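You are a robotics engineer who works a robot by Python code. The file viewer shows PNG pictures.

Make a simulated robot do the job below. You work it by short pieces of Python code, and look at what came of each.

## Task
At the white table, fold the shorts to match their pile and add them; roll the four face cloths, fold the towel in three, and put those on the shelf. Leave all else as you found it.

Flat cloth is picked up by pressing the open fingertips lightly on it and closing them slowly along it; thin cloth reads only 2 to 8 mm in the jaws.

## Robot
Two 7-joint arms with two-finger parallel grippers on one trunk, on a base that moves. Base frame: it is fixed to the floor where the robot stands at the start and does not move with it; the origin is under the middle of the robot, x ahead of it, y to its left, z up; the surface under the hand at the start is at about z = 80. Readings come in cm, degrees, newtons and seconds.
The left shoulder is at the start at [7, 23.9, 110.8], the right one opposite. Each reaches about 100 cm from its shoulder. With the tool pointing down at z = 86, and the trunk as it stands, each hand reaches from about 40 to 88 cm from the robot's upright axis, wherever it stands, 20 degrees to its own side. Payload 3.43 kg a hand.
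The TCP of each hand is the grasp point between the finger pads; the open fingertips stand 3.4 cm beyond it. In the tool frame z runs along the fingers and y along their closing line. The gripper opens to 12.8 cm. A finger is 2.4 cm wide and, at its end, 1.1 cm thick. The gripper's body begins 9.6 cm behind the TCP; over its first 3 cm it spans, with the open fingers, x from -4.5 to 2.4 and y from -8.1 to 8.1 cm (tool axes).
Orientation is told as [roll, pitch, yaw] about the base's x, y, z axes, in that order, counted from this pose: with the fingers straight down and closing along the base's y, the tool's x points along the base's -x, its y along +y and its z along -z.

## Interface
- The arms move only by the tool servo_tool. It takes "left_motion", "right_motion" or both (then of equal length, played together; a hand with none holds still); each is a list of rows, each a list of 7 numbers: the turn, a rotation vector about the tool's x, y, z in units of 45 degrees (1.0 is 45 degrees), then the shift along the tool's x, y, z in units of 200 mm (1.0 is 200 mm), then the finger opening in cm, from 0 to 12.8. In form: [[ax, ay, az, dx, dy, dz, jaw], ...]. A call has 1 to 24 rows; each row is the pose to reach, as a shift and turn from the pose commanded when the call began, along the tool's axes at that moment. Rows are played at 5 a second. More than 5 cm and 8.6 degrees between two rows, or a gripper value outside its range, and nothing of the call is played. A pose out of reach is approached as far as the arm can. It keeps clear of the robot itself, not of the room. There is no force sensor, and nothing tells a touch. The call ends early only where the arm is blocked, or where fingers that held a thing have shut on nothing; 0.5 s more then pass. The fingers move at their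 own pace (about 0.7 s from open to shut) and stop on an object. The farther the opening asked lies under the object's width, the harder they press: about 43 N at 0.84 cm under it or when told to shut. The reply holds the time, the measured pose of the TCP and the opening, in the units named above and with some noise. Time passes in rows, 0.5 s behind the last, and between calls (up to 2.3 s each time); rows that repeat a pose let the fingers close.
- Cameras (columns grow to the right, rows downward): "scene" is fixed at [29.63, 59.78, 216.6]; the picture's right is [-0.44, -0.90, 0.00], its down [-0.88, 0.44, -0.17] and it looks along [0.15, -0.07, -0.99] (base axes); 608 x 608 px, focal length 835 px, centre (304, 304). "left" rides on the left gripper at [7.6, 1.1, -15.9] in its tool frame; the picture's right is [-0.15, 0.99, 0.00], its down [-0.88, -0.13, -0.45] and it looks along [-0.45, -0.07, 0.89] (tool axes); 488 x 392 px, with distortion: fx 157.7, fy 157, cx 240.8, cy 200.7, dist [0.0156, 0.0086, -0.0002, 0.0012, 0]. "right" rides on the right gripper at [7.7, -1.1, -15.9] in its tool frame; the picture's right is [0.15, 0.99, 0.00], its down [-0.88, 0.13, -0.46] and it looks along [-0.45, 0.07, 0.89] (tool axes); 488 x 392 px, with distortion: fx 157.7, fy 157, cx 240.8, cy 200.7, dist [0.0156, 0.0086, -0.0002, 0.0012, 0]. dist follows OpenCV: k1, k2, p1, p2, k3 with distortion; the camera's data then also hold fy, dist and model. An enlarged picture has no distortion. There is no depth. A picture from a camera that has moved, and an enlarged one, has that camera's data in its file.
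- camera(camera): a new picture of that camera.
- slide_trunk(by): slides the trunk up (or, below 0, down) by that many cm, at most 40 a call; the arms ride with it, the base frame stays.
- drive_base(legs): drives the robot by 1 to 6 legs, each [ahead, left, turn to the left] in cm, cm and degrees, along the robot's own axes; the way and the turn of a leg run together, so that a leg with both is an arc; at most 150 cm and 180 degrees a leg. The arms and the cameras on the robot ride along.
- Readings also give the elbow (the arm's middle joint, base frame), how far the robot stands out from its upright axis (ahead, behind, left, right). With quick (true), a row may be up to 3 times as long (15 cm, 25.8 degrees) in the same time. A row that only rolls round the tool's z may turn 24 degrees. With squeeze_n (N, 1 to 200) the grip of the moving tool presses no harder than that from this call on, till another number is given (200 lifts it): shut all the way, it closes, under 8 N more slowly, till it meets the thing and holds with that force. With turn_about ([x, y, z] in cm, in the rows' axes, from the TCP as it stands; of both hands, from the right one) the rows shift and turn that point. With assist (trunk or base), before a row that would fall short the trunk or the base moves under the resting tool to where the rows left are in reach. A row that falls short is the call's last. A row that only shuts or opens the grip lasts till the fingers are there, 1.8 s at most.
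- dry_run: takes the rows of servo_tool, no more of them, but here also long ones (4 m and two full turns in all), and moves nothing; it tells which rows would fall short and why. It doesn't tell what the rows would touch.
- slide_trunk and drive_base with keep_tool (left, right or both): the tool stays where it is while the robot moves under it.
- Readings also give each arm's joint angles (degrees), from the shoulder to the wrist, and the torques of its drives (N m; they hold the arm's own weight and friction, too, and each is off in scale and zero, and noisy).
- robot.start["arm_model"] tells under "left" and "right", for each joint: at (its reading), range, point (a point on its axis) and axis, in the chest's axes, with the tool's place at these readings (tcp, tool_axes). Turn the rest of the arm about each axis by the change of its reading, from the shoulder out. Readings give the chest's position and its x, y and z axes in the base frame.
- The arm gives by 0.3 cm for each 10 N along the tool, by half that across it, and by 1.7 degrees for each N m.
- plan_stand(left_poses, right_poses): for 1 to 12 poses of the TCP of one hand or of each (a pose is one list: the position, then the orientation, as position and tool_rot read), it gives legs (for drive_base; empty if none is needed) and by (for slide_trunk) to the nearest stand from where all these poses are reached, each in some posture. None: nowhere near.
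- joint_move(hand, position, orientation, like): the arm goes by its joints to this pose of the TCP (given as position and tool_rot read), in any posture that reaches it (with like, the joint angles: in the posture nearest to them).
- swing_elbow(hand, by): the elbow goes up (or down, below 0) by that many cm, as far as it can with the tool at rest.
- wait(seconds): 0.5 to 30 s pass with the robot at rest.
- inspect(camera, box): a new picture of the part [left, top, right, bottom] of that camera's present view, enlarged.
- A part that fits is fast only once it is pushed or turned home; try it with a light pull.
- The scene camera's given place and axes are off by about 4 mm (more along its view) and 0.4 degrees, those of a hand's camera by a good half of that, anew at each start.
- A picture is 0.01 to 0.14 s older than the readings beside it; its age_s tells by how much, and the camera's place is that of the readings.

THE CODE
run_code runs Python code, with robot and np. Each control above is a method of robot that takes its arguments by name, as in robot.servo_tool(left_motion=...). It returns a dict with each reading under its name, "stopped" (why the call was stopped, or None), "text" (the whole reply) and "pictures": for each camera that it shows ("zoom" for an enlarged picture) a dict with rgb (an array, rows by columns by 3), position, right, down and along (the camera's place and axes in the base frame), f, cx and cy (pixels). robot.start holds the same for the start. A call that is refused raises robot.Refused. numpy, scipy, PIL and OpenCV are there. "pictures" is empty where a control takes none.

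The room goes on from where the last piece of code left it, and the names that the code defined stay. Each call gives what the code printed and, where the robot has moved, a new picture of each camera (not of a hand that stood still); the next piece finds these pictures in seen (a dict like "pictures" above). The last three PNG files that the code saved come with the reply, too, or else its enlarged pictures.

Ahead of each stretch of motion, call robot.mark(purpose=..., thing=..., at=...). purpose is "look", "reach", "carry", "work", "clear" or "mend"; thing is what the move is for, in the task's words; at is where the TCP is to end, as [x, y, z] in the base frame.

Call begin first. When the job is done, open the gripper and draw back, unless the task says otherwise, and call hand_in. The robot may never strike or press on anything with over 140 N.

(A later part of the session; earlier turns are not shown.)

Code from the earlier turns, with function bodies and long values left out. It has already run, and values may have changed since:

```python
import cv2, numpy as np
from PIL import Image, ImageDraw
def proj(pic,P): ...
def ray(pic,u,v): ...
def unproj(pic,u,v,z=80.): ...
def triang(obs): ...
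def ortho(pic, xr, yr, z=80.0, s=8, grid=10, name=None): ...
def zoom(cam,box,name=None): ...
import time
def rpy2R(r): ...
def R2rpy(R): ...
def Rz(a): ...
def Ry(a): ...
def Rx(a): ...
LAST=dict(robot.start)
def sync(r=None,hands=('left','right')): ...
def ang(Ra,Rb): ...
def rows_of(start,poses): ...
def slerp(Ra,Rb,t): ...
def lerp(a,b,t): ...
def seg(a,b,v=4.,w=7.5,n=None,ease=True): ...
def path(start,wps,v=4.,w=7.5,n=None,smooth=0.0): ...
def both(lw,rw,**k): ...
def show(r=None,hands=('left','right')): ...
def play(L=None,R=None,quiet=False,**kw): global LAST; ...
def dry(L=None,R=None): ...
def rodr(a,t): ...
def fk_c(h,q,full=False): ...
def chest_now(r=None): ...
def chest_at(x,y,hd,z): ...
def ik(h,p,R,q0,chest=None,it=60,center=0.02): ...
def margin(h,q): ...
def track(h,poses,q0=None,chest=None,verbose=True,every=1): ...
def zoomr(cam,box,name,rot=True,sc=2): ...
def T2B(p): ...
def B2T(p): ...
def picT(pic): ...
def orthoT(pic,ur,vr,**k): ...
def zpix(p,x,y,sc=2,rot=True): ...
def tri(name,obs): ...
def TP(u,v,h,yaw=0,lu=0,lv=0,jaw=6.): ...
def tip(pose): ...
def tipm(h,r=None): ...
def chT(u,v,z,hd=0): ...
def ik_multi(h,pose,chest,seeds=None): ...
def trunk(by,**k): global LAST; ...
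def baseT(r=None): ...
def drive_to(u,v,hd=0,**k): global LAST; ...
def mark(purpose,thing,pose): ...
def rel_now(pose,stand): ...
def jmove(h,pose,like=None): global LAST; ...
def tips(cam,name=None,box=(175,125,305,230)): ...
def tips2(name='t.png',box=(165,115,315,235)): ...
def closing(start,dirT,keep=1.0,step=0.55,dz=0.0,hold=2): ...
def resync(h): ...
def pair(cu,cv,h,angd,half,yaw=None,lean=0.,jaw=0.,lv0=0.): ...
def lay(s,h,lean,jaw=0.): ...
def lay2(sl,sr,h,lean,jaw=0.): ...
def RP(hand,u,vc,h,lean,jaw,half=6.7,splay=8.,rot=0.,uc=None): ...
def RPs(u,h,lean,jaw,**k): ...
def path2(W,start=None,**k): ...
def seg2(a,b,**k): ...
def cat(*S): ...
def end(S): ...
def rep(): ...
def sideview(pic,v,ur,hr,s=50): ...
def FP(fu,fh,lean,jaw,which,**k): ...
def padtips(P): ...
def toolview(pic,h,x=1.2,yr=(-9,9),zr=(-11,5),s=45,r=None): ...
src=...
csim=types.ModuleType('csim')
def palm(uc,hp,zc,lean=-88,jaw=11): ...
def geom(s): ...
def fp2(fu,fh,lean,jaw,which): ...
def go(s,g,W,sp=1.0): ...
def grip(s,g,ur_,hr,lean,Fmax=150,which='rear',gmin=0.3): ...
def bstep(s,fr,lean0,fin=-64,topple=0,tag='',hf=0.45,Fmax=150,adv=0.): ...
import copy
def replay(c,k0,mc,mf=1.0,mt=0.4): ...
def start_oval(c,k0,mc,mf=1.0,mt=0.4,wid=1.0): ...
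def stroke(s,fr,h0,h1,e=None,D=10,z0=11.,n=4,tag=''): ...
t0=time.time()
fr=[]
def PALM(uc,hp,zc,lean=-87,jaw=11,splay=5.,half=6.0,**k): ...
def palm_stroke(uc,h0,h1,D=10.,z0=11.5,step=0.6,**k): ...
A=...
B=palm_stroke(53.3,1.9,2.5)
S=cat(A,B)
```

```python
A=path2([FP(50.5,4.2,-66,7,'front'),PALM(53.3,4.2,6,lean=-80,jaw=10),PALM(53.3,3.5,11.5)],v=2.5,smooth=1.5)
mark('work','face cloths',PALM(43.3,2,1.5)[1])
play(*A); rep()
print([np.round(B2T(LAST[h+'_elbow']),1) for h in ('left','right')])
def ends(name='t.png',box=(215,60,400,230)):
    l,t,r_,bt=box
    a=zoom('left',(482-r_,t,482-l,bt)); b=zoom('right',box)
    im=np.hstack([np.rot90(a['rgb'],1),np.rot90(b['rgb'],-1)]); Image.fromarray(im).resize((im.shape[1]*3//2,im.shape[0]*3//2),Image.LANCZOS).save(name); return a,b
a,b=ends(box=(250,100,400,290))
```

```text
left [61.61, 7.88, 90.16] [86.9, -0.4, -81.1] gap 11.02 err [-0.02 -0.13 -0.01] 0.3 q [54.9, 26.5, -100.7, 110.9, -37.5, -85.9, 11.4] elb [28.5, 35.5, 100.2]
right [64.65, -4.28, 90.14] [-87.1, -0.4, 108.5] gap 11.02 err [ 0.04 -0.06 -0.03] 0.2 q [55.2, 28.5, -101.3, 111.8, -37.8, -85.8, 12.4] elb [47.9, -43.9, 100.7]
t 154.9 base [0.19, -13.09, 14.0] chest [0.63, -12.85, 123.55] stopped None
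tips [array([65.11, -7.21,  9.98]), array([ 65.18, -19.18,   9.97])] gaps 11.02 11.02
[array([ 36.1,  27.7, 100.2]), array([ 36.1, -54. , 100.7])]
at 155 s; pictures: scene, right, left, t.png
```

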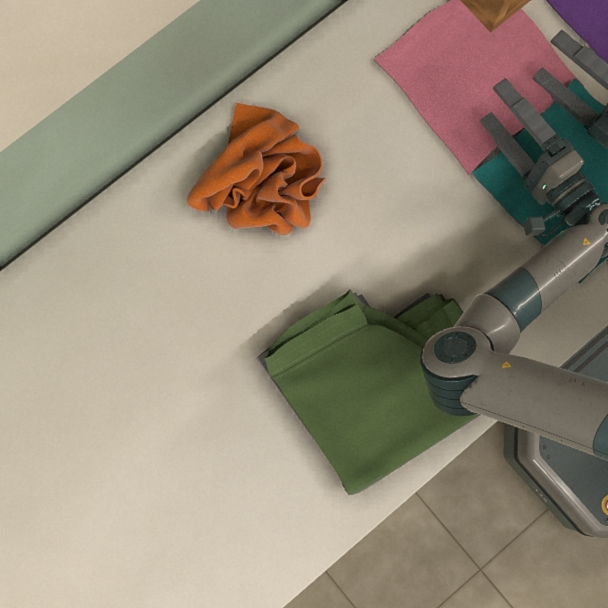

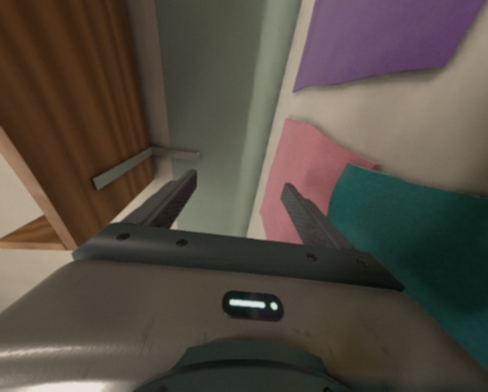

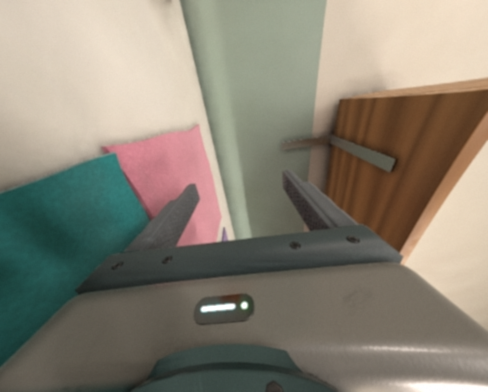

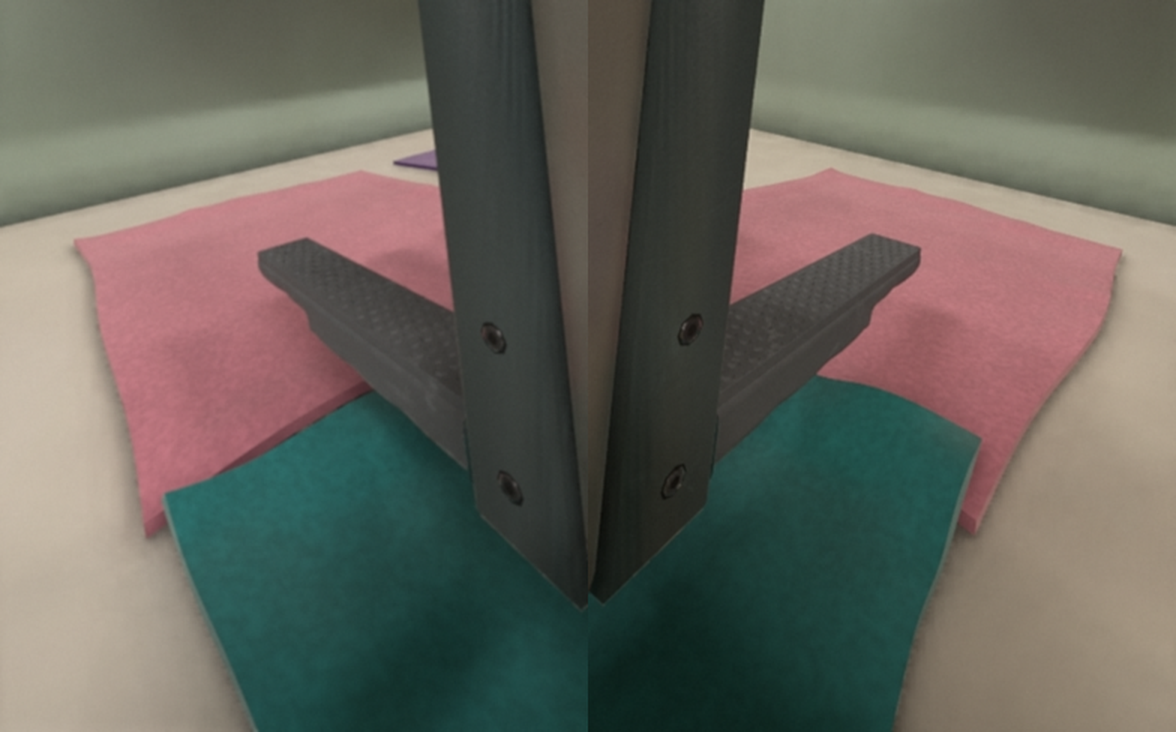

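```python
def replay2(c,k0,mc,leg,mf=1.0,mt=0.4,adv=1.5,hrel=1.7,open_=1.4,N=40):
    X=csim.curve([(1.2,90),(leg-0.5,0),(0.7,180),(leg-0.4,0)],nose=55.75,N=N)
    s=csim.Sim(X,c=c,k0=k0,mc=mc,mf=mf,mt=mt); g=(55.5,0.55,0,0.75); g=go(s,g,[(55.5,0.55,0,0.45)])
    g=go(s,g,[(56.3,3.4,-22,.45),(56.4,2.9,-45,.45),(56.4-adv,hrel+0.2,-64,.45)],sp=1.5); f1=(s.X.copy(),g,'c%.1f k%.1f mc%.1f leg %.1f'%(c,k0,mc,leg))
    fu=56.3-adv
    g=go(s,g,[fp2(fu,hrel,-64,open_,'front'),fp2(fu-2.5,hrel,-64,open_,'front'),fp2(fu-leg-1,hrel,-62,open_+1,'front'),fp2(fu-leg-2.5,hrel+1,-60,4.5,'front')]); s.run(None,None,0.3)
    uf,ur_,H=geom(s); return s,[f1,(s.X.copy(),g,'turn %d w %.1f h %.1f'%(s.turn(),ur_-uf,H))]
t0=time.time(); fr=[]; SS={}
for c,k0,mc in ((1.3,0.3,0.7),(1.6,0.3,1.0),(1.6,0.6,1.0),(1.9,0.5,1.0)):
    for leg in (3.1,4,5):
        s,f=replay2(c,k0,mc,leg); fr+=f; SS[c,k0,leg]=s
csim.draw(fr,cols=6,ur=(44,62),s=14,H=7); print(time.time()-t0)
```

```text
18.406683921813965
at 155 s; pictures: sim.png
```

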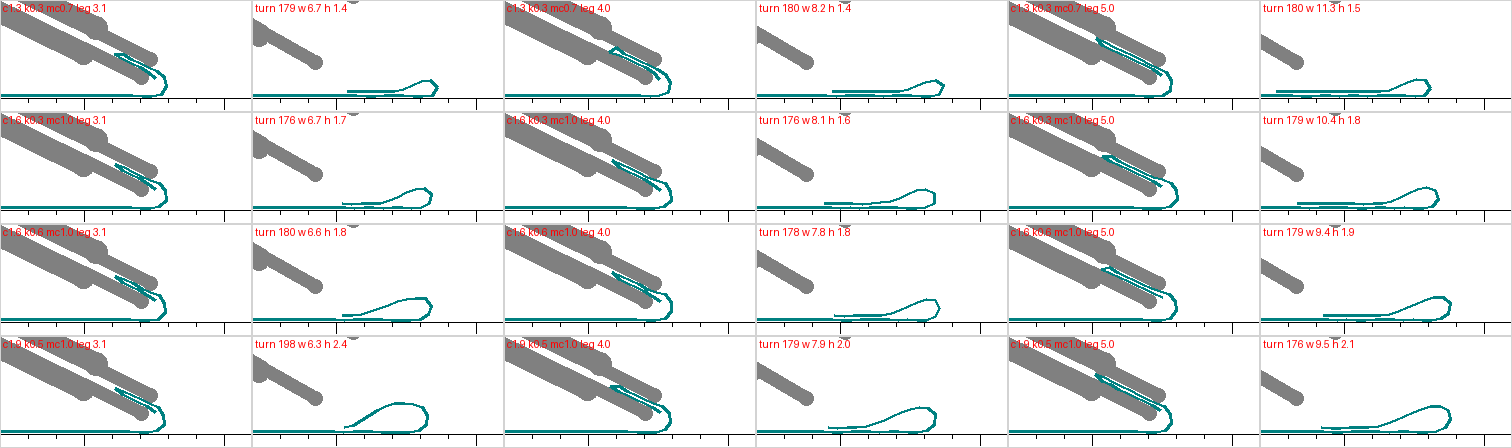

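```python
A=path2([RPs(58,11,-65,10,splay=6,half=6.3),RPs(46,8,-25,8.4),RPs(37.5,3.5,-2,8.4)],v=3.5,smooth=3)
d=dry(*A)
if 'short' not in d['text']:
    mark('mend','face cloths',end(A)[1])
    play(*A); rep()
    a=zoom('left',(150,90,380,260)); b=zoom('right',(100,90,330,260))
    i1=orthoT(a,(26,62),(-16,4),z=80.3,s=22,grid=2); i2=orthoT(b,(26,62),(-30,-10),z=80.3,s=22,grid=2)
    Image.fromarray(np.hstack([i1,i2])).save('o1.png')
```

```text
every row is in reach
left [37.67, 3.02, 86.83] [2.1, -8.1, -76.6] gap 8.34 err [-0.05 -0.07 -0.03] 0.1 q [54.2, 29.7, -74.5, 133.0, 61.3, -99.6, 3.8] elb [27.7, 37.6, 101.6]
right [41.2, -10.92, 86.79] [-2.2, -8.3, 104.2] gap 8.34 err [ 0.08 -0.07 -0.07] 0.4 q [56.8, 32.8, -77.5, 134.0, 62.0, -96.0, 4.5] elb [48.7, -46.7, 103.5]
t 158.6 base [0.19, -13.09, 14.0] chest [0.6, -12.87, 123.54] stopped None
tips [array([37.44, -6.46,  3.47]), array([ 37.57, -19.87,   3.43])] gaps 8.34 8.34
at 159 s; pictures: scene, right, left, o1.png
```

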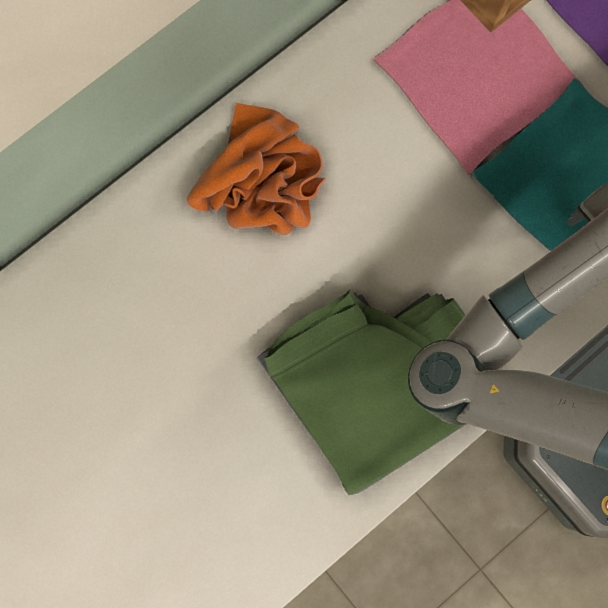

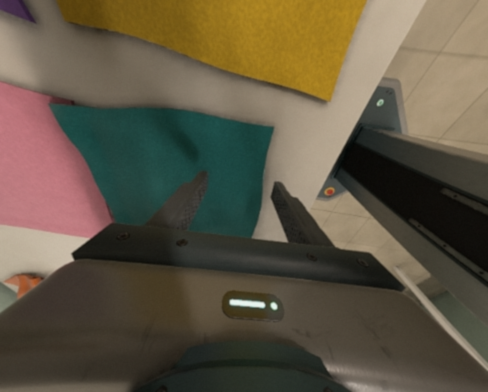

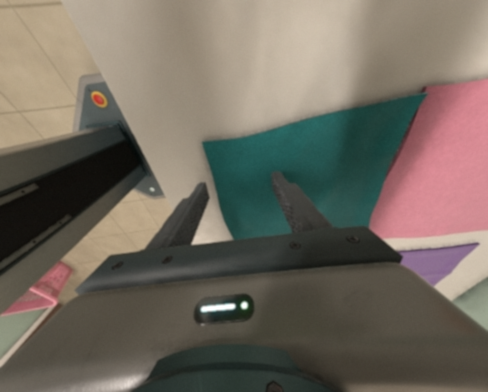

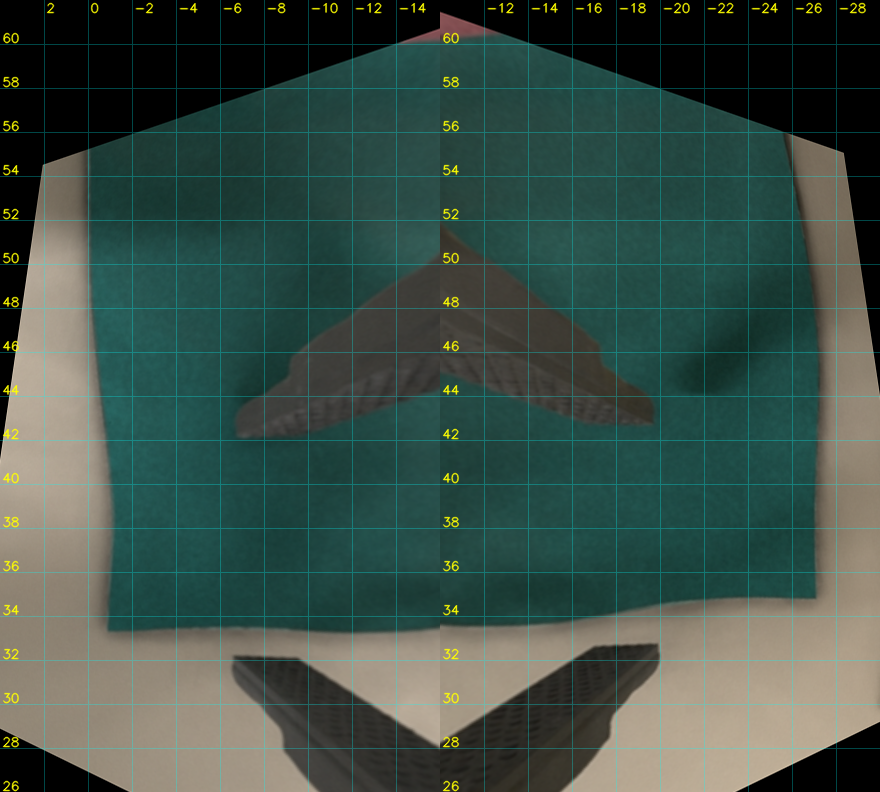

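```python
VC=-14.0
def pinch_near(ue,rot=0.,take=7.7,out=0.5):
    jaw=take+out; uc=ue-out+jaw/2
    A=path2([RPs(uc,1.2,-1.2,jaw,rot=rot)],v=2.5); B=seg2(end(A),RPs(uc,0.15,-0.8,jaw,rot=rot),n=3)
    dv=(np.cos(np.radians(rot)),np.sin(np.radians(rot)),0)
    C=(closing(B[0][-1],dv,step=0.7,hold=3),closing(B[1][-1],dv,step=0.7,hold=3))
    return cat(A,B,C)
S=pinch_near(34.0,3.2)
mark('reach','face cloths',end(S)[1])
play(*S,squeeze_n=15); rep()
if 0.35<LAST['left_finger_gap']<0.9 and 0.35<LAST['right_finger_gap']<0.9:
    A=path2([RPs(40,10,0,0,rot=2),RPs(37.5,19,0,0,rot=0.5),RPs(38,20.5,0,0),RPs(41,18,0,0),RPs(47,13,-3,0),RPs(52.5,7,-10,0),RPs(55.5,3.4,-22,0)],v=2.4,smooth=1.5)
    B=path2([RPs(55.8,3.1,-45,0),RPs(55.3,2.4,-62,0),RPs(53.0,2.05,-64,0)],start=end(A),v=1,w=6.5)
    mark('work','face cloths',end(B)[1])
    play(*A,quiet=True); play(*B); rep()
    a,b=tips2(box=(180,100,305,205))
    zs=zoom('scene',(470,90,608,228),'zs.png')
```

```text
left [41.46, 3.25, 83.76] [1.1, -7.9, -73.3] gap 0.83 err [ 0.06 -0.02  0.24] 0.3 q [53.1, 28.9, -74.8, 124.2, 59.6, -95.8, -0.1] elb [27.6, 37.0, 100.8]
right [45.75, -10.46, 83.8] [-1.1, -8.4, 106.8] gap 0.9 err [0.18 0.   0.28] 0.6 q [56.5, 33.9, -77.8, 124.2, 62.9, -90.3, -7.7] elb [48.5, -47.5, 103.6]
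t 165.6 base [0.18, -13.09, 14.0] chest [0.48, -12.88, 123.55] stopped None
tips [array([41.14, -7.12,  0.39]), array([ 42.01, -20.49,   0.44])] gaps 0.83 0.9
at 166 s; pictures: scene, right, left
```

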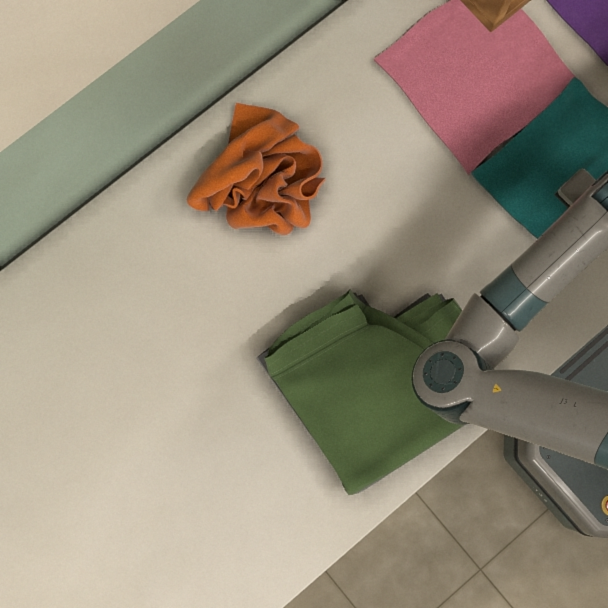

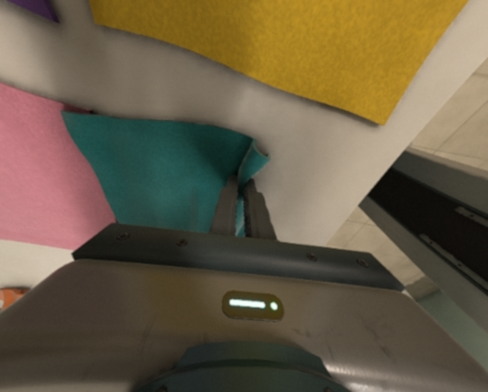

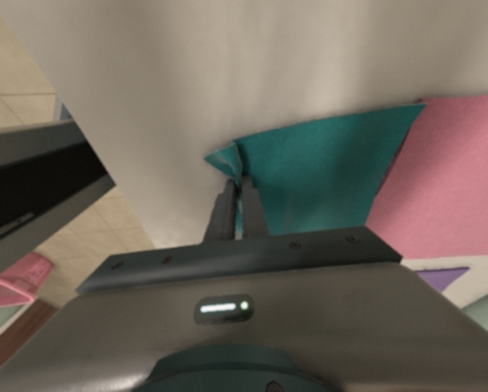

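```python
a,b=tips2(box=(195,125,285,205))
```

```text
at 166 s; pictures: t.png
```

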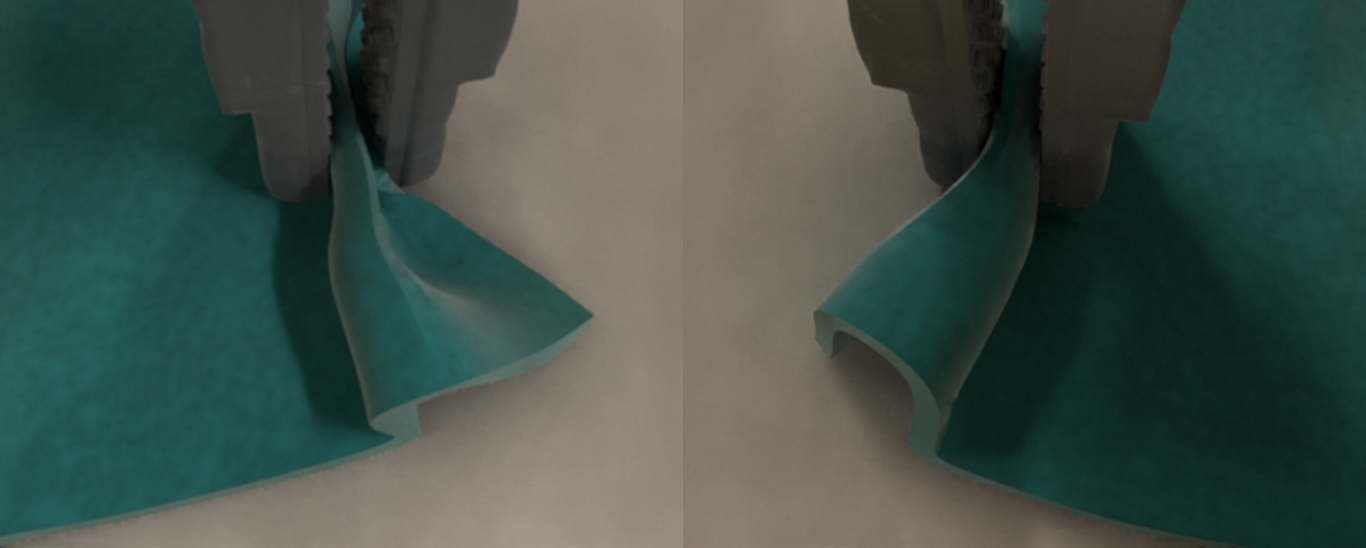

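```python
A=path2([RPs(40,10,0,0,rot=2),RPs(37.5,19,0,0,rot=0.5),RPs(38,20.5,0,0),RPs(41,18,0,0),RPs(47,13,-3,0),RPs(52.5,7,-10,0),RPs(55.5,3.6,-22,0)],v=2.4,smooth=1.5)
B=path2([RPs(55.8,3.3,-45,0),RPs(55.3,2.6,-62,0),RPs(53.0,2.2,-64,0)],start=end(A),v=1,w=6.5)
mark('work','face cloths',end(B)[1])
play(*A,quiet=True); play(*B); rep()
a,b=tips2(box=(180,100,305,205))
zs=zoom('scene',(470,90,608,228),'zs.png')
```

```text
left [50.2, 5.16, 83.67] [64.1, -3.5, -83.6] gap 0.61 err [ 0.03 -0.04 -0.01] 0.2 q [49.1, 29.5, -101.0, 126.2, -21.3, -90.8, 6.6] elb [24.8, 36.8, 97.7]
right [53.65, -8.81, 83.56] [-64.2, -3.5, 111.0] gap 0.56 err [ 0.08 -0.07 -0.12] 0.1 q [44.2, 34.9, -95.5, 127.9, -23.5, -86.7, 3.1] elb [42.9, -49.5, 96.9]
t 173.8 base [0.19, -13.09, 14.0] chest [0.57, -12.88, 123.56] stopped None
tips [array([53.02, -7.35,  2.19]), array([ 53.06, -20.78,   2.08])] gaps 0.61 0.56
at 174 s; pictures: scene, right, left, t.png, zs.png
```

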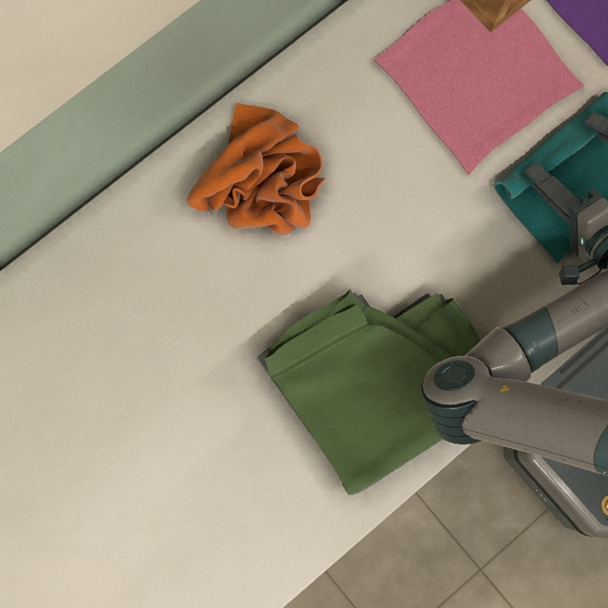

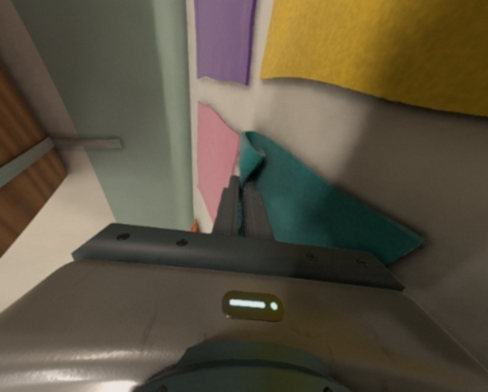

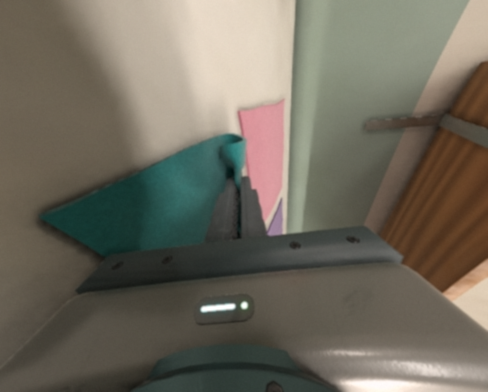

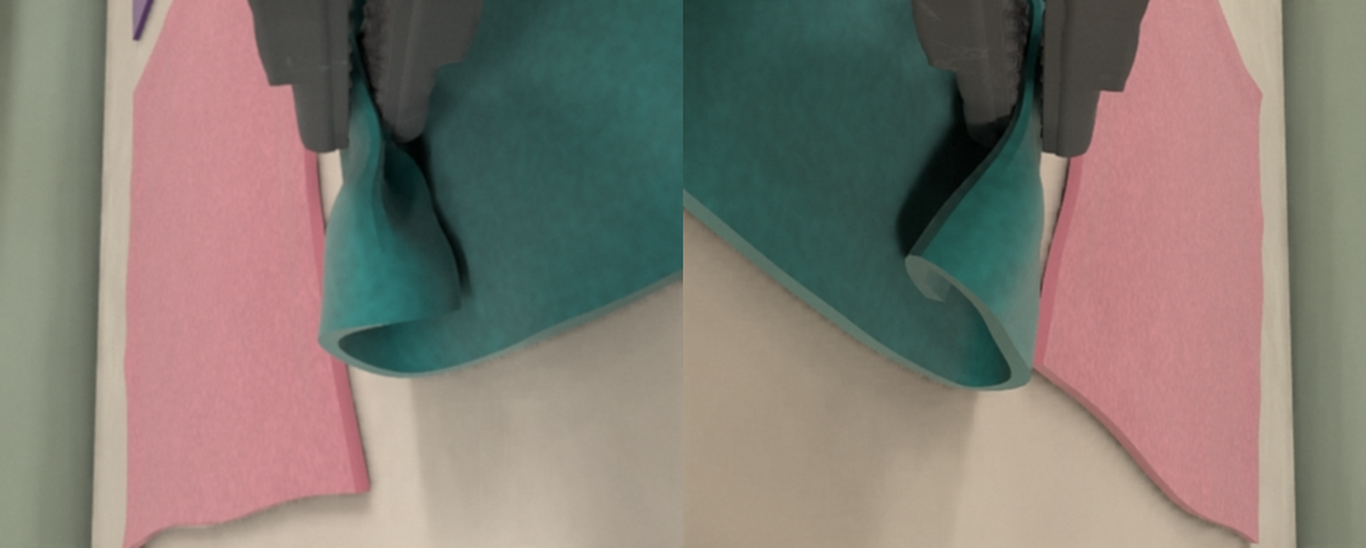

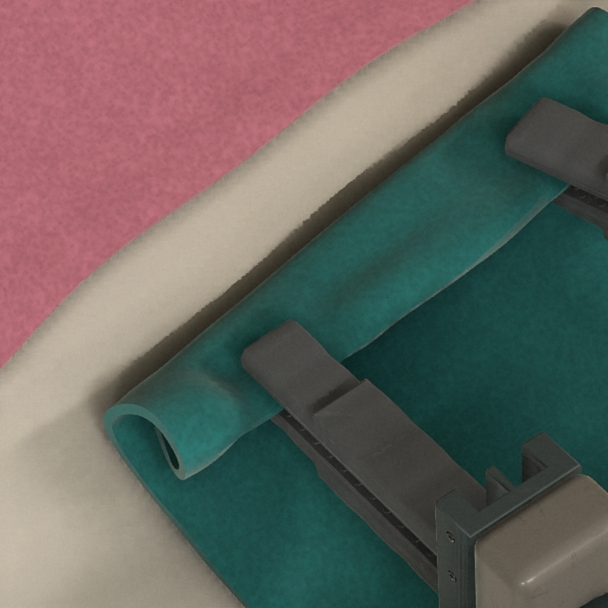

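```python
A=path2([RPs(52.8,1.95,-64,0)],n=1)
A=cat(A,path2([FP(52.6,1.7,-64,1.4,'front')],start=end(A),n=2))
B=path2([FP(52.1,1.7,-63,2.6,'front'),FP(47.3,1.75,-58,4.5,'front')],start=end(A),n=8)
S=cat(A,B); d=dry(*S)
if 'short' not in d['text']:
    play(*S); rep()
    a,b=ends(box=(210,115,290,250))
    zs=zoom('scene',(470,90,608,228),'zs.png')
    orthoT(zs,(40,62),(-28,4),z=81.5,name='o1.png',s=30,grid=2)
```

```text
every row is in reach
left [45.96, 4.18, 85.43] [58.0, -4.2, -83.3] gap 4.56 err [ 0.    0.01 -0.01] 0.3 q [48.5, 29.2, -99.6, 134.5, -15.2, -98.1, 3.9] elb [24.8, 36.5, 97.4]
right [49.42, -9.83, 85.33] [-58.4, -4.2, 110.7] gap 4.56 err [ 0.07 -0.06 -0.11] 0.3 q [43.4, 34.8, -94.3, 136.3, -17.7, -94.1, -0.1] elb [42.5, -49.5, 96.5]
t 176.7 base [0.19, -13.09, 14.0] chest [0.54, -12.88, 123.55] stopped None
tips [array([48.49, -7.3 ,  3.63]), array([ 48.55, -20.77,   3.55])] gaps 4.56 4.56
at 177 s; pictures: scene, right, left, t.png, zs.png, o1.png
```

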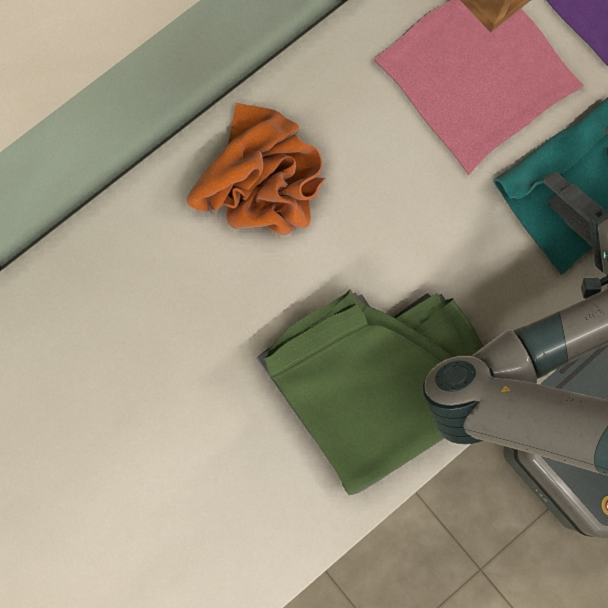

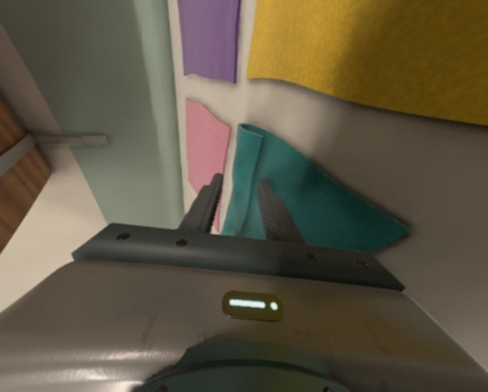

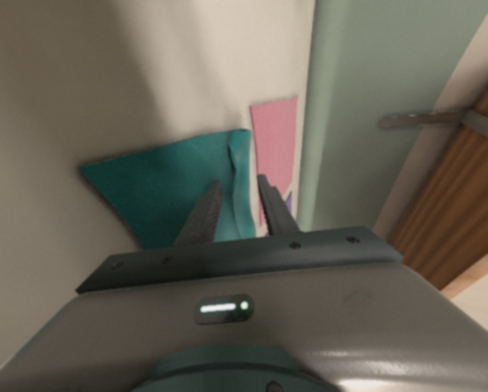

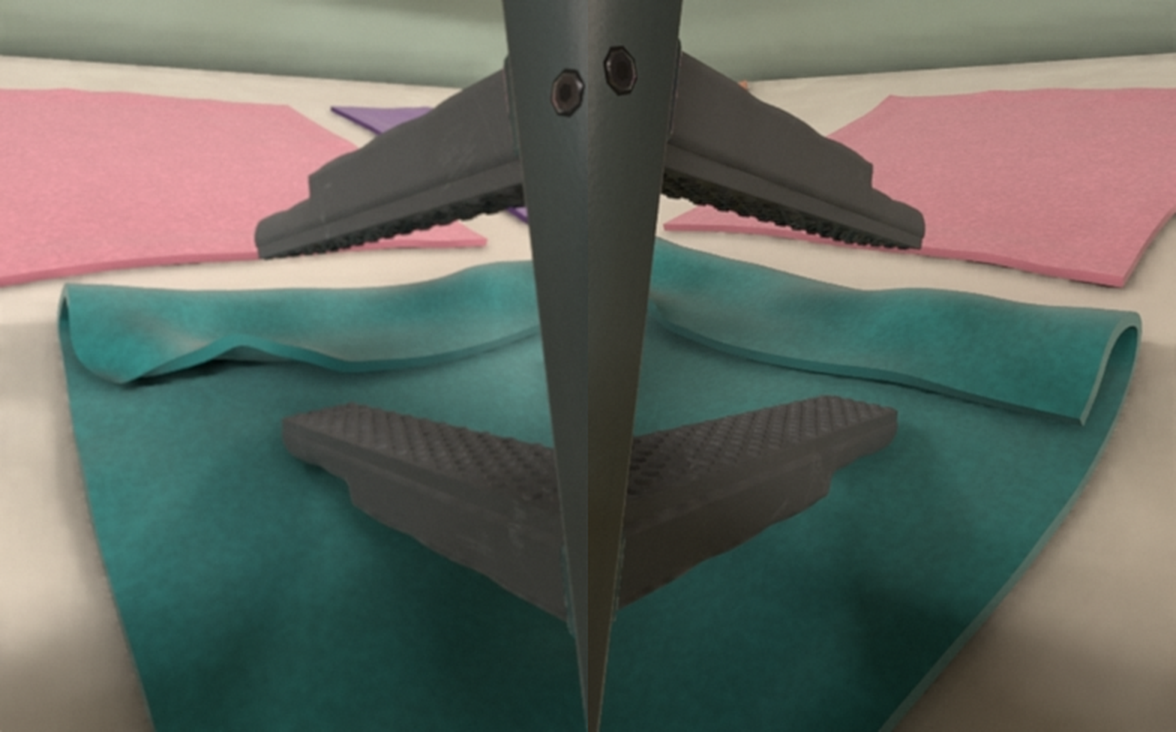

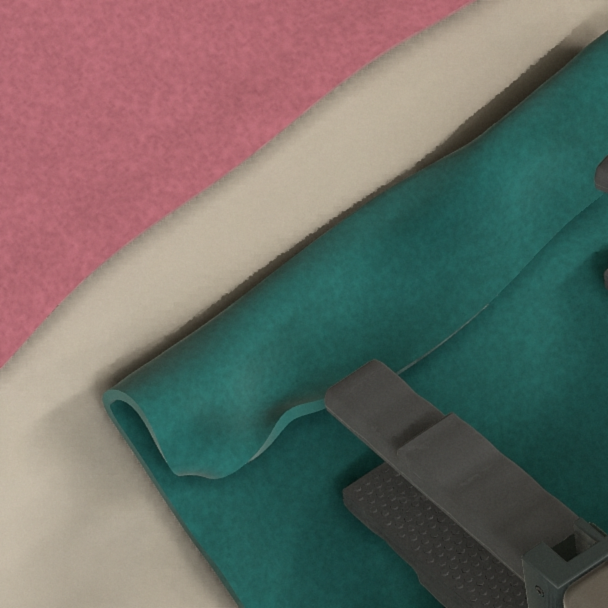

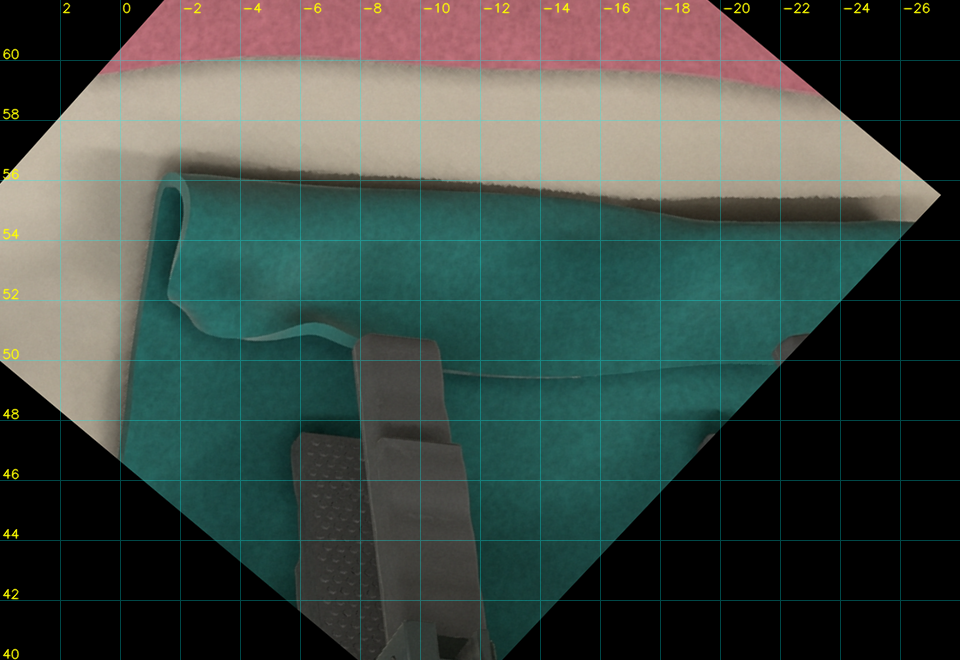

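```python
def flap_state(c,k0,mc,mf=1.0,mt=0.4,fl=4.6,nose=55.5):
    s=csim.Sim(csim.curve([(3.0,190),(fl,-10)],nose=nose),c=c,k0=k0,mc=mc,mf=mf,mt=mt); s.run(None,None,0.5); return s
def noseflip(s,fr,pin=3.3,lift=3.0,back=0.0,adv=3.5,fin=-55,tag='',hpin=0.5,rise=0.6):
    uf,ur_,H=geom(s); up=ur_-pin; j0=pin+0.6
    le=np.degrees(np.arcsin((hpin-0.12)/j0))
    g=fp2(up,hpin+3,le,j0,'front'); g=go(s,g,[fp2(up,hpin,le,j0,'front')])
    j=j0
    while j>0.3:
        j-=0.1; f=(j0-j)/(j0-0.5); g1=fp2(up,hpin+0.1*f,le*(1-f),j,'front'); s.run(g,g1,0.03); g=g1
        if j<1.6 and s.Fn>400: break
    gap=g[3]; fr.append((s.X.copy(),g,tag+' gap %.1f t%d'%(gap,s.turn())))
    u0=g[0]; he=0.6+(gap/2+0.95)*abs(np.sin(np.radians(fin)))+0.15
    g=go(s,g,[(u0+back,lift,-5,gap)]); fr.append((s.X.copy(),g,'t%d'%s.turn()))
    g=go(s,g,[(u0+back-adv*0.5,lift*0.92,-25,gap),(u0+back-adv,he,fin,gap)]); fr.append((s.X.copy(),g,'t%d'%s.turn()))
    fu=g[0]-gap/2*np.cos(np.radians(fin)); fh=g[1]-gap/2*abs(np.sin(np.radians(fin)))
    g=go(s,g,[fp2(fu-0.2,fh,fin,gap+1.5,'front'),fp2(fu-4,fh,fin,gap+3,'front')]); s.run(None,None,0.4)
    uf,ur_,H=geom(s); fr.append((s.X.copy(),g,'rel t%d w %.1f h %.1f left %.1f'%(s.turn(),ur_-uf,H,ur_-s.X[0,0])))
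t0=time.time(); fr=[]; SS={}
for c,k0,mc in ((1.3,0.3,0.7),(1.55,0.3,0.7),(1.55,0.5,1.0)):
    for pin,lift,back,adv in ((3.0,3.2,0.5,3.5),(3.0,3.2,0.0,5.0),(2.4,3.8,0,4.5)):
        s=flap_state(c,k0,mc); noseflip(s,fr,pin,lift,back,adv,tag='c%.1f'%c); SS[c,k0,pin,adv]=s
csim.draw(fr,cols=4,ur=(38,60),s=14,H=6); print(time.time()-t0)
```

```text
28.657328128814697
at 177 s; pictures: sim.png
```

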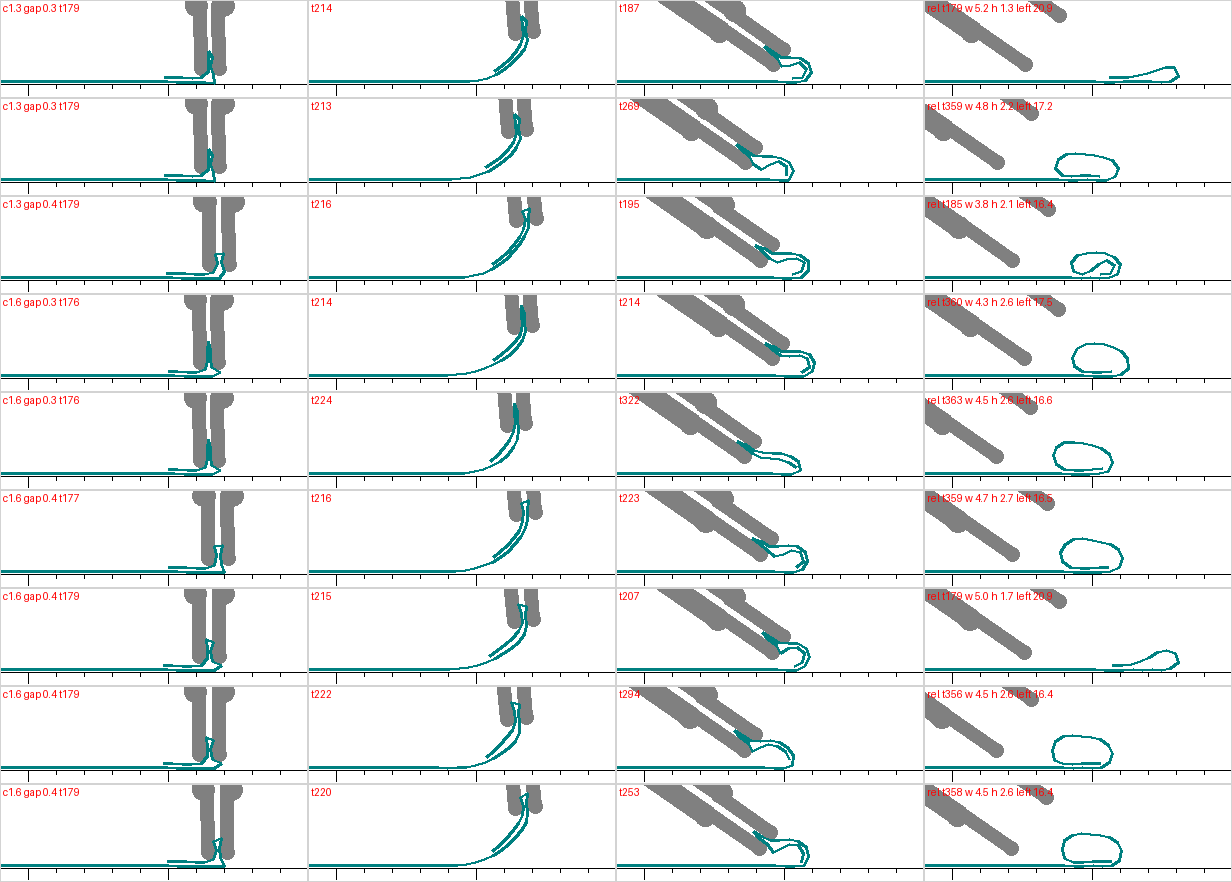

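```python
src2=src.replace("B.append(p+up*13)","B.append(p+up*18)"); exec(src2,csim.__dict__)
def clone(s):
    t=csim.Sim(s.X); t.__dict__.update(copy.deepcopy(s.__dict__)); return t
def stroke2(s,fr,h0,h1,z0=14.5,extra=0.,tag=''):
    uf,ur_,H=geom(s); uc=(uf+ur_)/2; D=min(z0-0.5,uc-s.X[0,0]+extra)
    g=palm(uc,H+0.2,z0); g1=palm(uc,h0,z0); s.run(g,g1,0.25); g=g1; m=24
    for k in range(1,m+1):
        f=k/m; d=D*f; hp=h0+(h1-h0)*f-0.55*np.clip((4.8-(z0-d))/1.5,0,1); g1=palm(uc-d,hp,z0-d); s.run(g,g1,0.12); g=g1
        if k%6==0: fr.append((s.X.copy(),g,(tag if k==6 else '')+' t%d N %.0f tail %.1f'%(s.turn(),s.Fn,s.X[0,0])))
    g1=(g[0],g[1]+2.5,g[2],g[3]); s.run(g,g1,0.4); s.run(None,None,0.8); uf,ur_,H=geom(s); fr.append((s.X.copy(),None,'rel t%d w %.1f h %.1f'%(s.turn(),ur_-uf,H)))
t0=time.time(); fr=[]
for key in ((1.3,0.3,3.0,5.0),(1.55,0.3,3.0,5.0),(1.55,0.5,3.0,5.0)):
    for h0,h1 in ((1.9,2.6),(1.6,2.1),(1.9,2.1)):
        s=clone(SS[key]); stroke2(s,fr,h0,h1,tag='%s %s'%(key[:2],(h0,h1)))
csim.draw(fr,cols=5,ur=(30,56),s=11,H=6); print(time.time()-t0)
```

```text
26.27591848373413
at 177 s; pictures: sim.png
```

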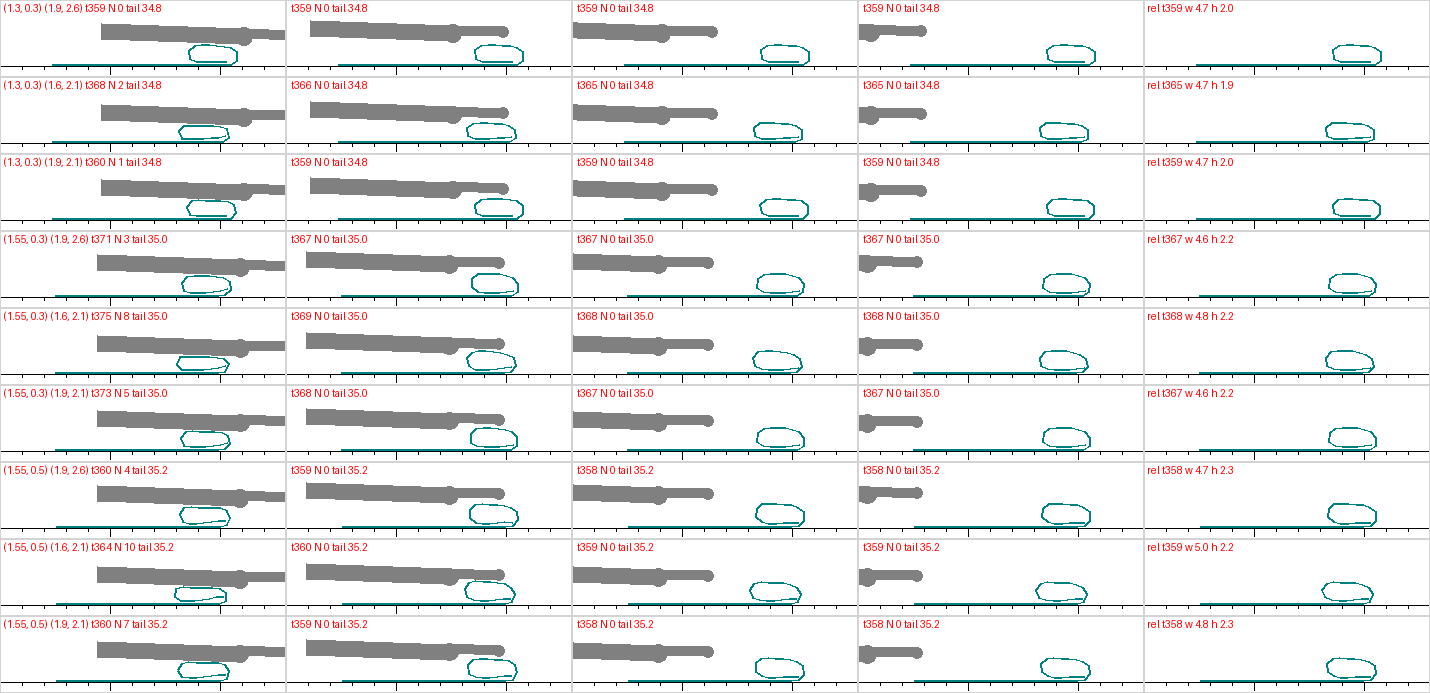

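```python
t0=time.time(); fr=[]
for key in ((1.3,0.3,3.0,5.0),(1.55,0.3,3.0,5.0),(1.55,0.5,3.0,5.0)):
    for h0,h1 in ((1.1,1.9),(1.35,1.75)):
        s=clone(SS[key]); stroke2(s,fr,h0,h1,tag='%s %s'%(key[:2],(h0,h1)))
csim.draw(fr,cols=5,ur=(30,56),s=11,H=6); print(time.time()-t0)
fr=[]
for key in ((1.3,0.3,3.0,5.0),(1.55,0.3,3.0,5.0),(1.55,0.5,3.0,5.0)):
    s=clone(SS[key])
    noseflip(s,fr,3.0,3.4,0,5.5,hpin=0.8,tag='2nd')
    noseflip(s,fr,3.2,3.8,0,5.5,hpin=1.1,tag='3rd')
csim.draw(fr,cols=4,ur=(30,56),s=13,H=7,name='sim2.png'); print(time.time()-t0)
```

```text
18.21188473701477
37.221012353897095
at 177 s; pictures: sim.png, sim2.png
```

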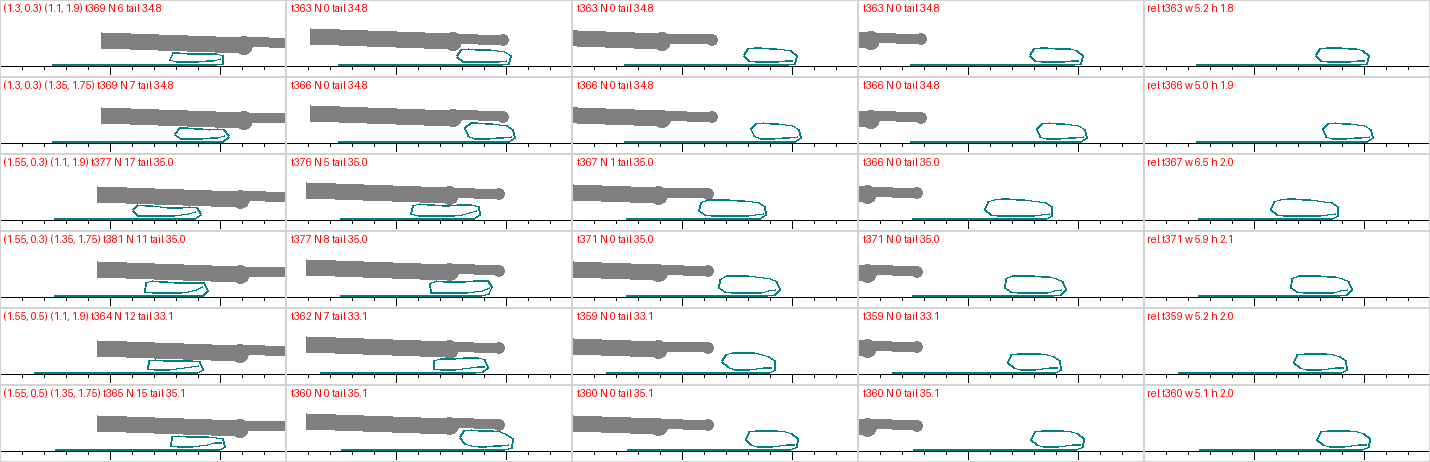

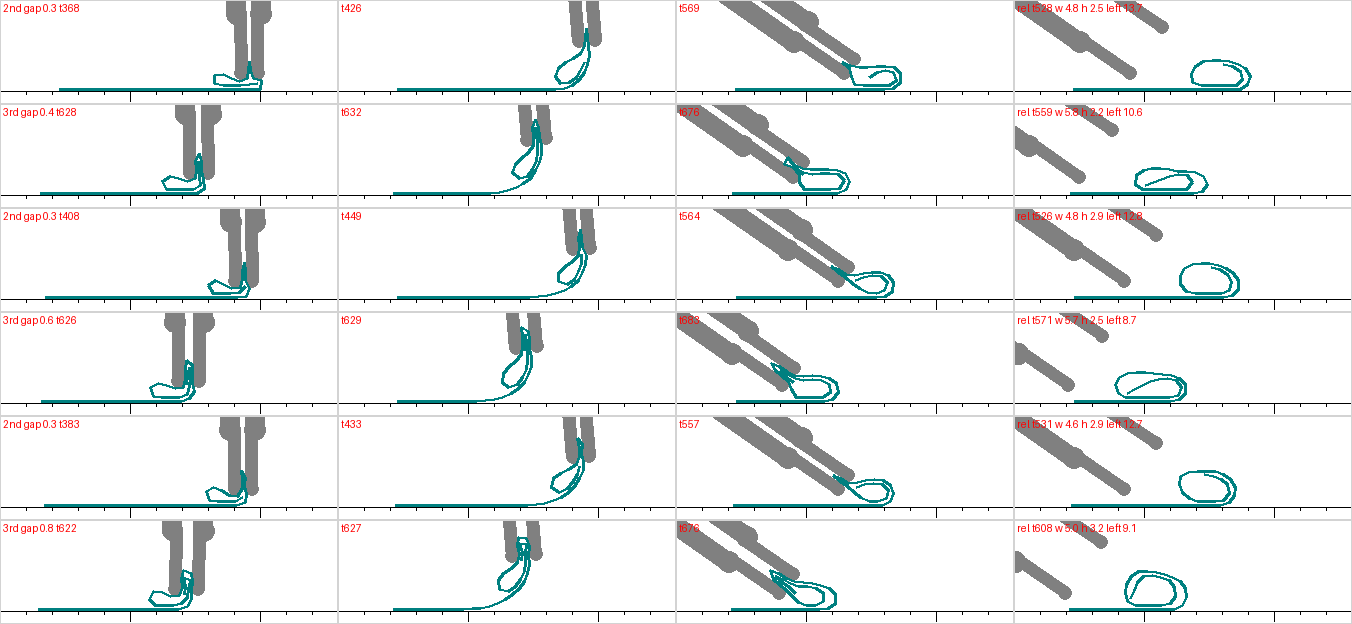

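```python
def turnstep(s,pin=3.0,hpin=0.8,hrear=0.12,lift=3.2,back=0.,adv=5.0,fin=-55,keep=1.0,fr=None,tag='',Fg=400,dh=0.15):
    uf,ur_,H=geom(s); up=ur_-pin; j0=pin+0.6
    le=np.degrees(np.arcsin((hpin-hrear)/j0))
    g=fp2(up,hpin+3,le,j0,'front'); g=go(s,g,[fp2(up,hpin,le,j0,'front')],sp=2)
    j=j0
    while j>0.3:
        j-=0.1; f=(j0-j)/(j0-0.5); g1=fp2(up+(1-keep)*(j0-j)/2,hpin,le*(1-f),j,'front'); s.run(g,g1,0.02); g=g1
        if j<2.2 and s.Fn>Fg: break
    gap=g[3]; F=[(s.X.copy(),g,tag+' gap %.1f t%d'%(gap,s.turn()))]
    u0=g[0]; he=0.6+(gap/2+0.95)*abs(np.sin(np.radians(fin)))+dh
    g=go(s,g,[(u0+back,lift,-8,gap)],sp=1.5); F.append((s.X.copy(),g,'t%d'%s.turn()))
    g=go(s,g,[(u0+back-adv*0.5,max(he,lift*0.92),fin*0.5,gap),(u0+back-adv,he,fin,gap)],sp=1.5); F.append((s.X.copy(),g,'t%d'%s.turn()))
    fu=g[0]-gap/2*np.cos(np.radians(fin)); fh=g[1]-gap/2*abs(np.sin(np.radians(fin)))
    g=go(s,g,[fp2(fu-0.2,fh,fin,gap+1.5,'front'),fp2(fu-4,fh,fin,gap+3,'front')],sp=1.3); s.run(None,None,0.35)
    uf,ur_,H=geom(s); res=(round(s.turn()),round(ur_-uf,1),round(H,1),round(ur_-s.X[0,0],1)); F.append((s.X.copy(),g,'rel t%d w %.1f h %.1f left %.1f'%res))
    if fr is not None: fr+=F
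    return tuple(float(x) for x in res)
PAR=[(1.3,0.3,0.7),(1.55,0.3,0.7),(1.55,0.5,1.0)]
t0=time.time()
FL={p:flap_state(*p) for p in PAR}
for kw in [dict(pin=3,lift=3.2,adv=4.4),dict(pin=3,lift=2.2,adv=4.6),dict(pin=3,lift=2.2,adv=5.4),dict(pin=2.2,lift=2.6,adv=4.6),dict(pin=2.2,lift=2.6,adv=5.4),dict(pin=3.8,lift=2.2,adv=4.0),dict(pin=3,lift=2.6,adv=4.6,fin=-35),dict(pin=3,lift=2.6,adv=4.2,fin=-64)]:
    print(kw,[turnstep(clone(FL[p]),hpin=0.5,**kw) for p in PAR],round(time.time()-t0))
```

```text
{'pin': 3, 'lift': 3.2, 'adv': 4.4} [(360.0, 4.6, 2.1, 16.7), (360.0, 4.3, 2.7, 17.1), (356.0, 4.6, 2.6, 16.4)] 7
{'pin': 3, 'lift': 2.2, 'adv': 4.6} [(360.0, 4.7, 2.1, 16.9), (361.0, 4.3, 2.6, 16.9), (357.0, 4.8, 2.5, 16.4)] 13
{'pin': 3, 'lift': 2.2, 'adv': 5.4} [(360.0, 5.0, 2.2, 16.8), (360.0, 4.5, 2.6, 16.7), (358.0, 4.7, 2.7, 16.2)] 18
{'pin': 2.2, 'lift': 2.6, 'adv': 4.6} [(179.0, 3.4, 2.1, 16.8), (188.0, 5.0, 1.7, 20.9), (179.0, 5.2, 1.6, 20.7)] 24
{'pin': 2.2, 'lift': 2.6, 'adv': 5.4} [(182.0, 3.8, 2.1, 16.4), (364.0, 4.8, 2.5, 16.1), (357.0, 4.8, 2.5, 16.0)] 29
{'pin': 3.8, 'lift': 2.2, 'adv': 4.0} [(180.0, 3.5, 2.1, 16.7), (361.0, 4.5, 2.7, 17.2), (358.0, 4.2, 2.7, 17.0)] 35
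{'pin': 3, 'lift': 2.6, 'adv': 4.6, 'fin': -35} [(359.0, 4.8, 2.2, 16.8), (362.0, 4.4, 2.5, 16.8), (356.0, 4.6, 2.6, 16.4)] 40
{'pin': 3, 'lift': 2.6, 'adv': 4.2, 'fin': -64} [(180.0, 3.5, 2.1, 16.7), (360.0, 4.3, 2.7, 17.2), (357.0, 4.7, 2.7, 16.5)] 46
at 177 s; pictures: none, as the robot has not moved
```

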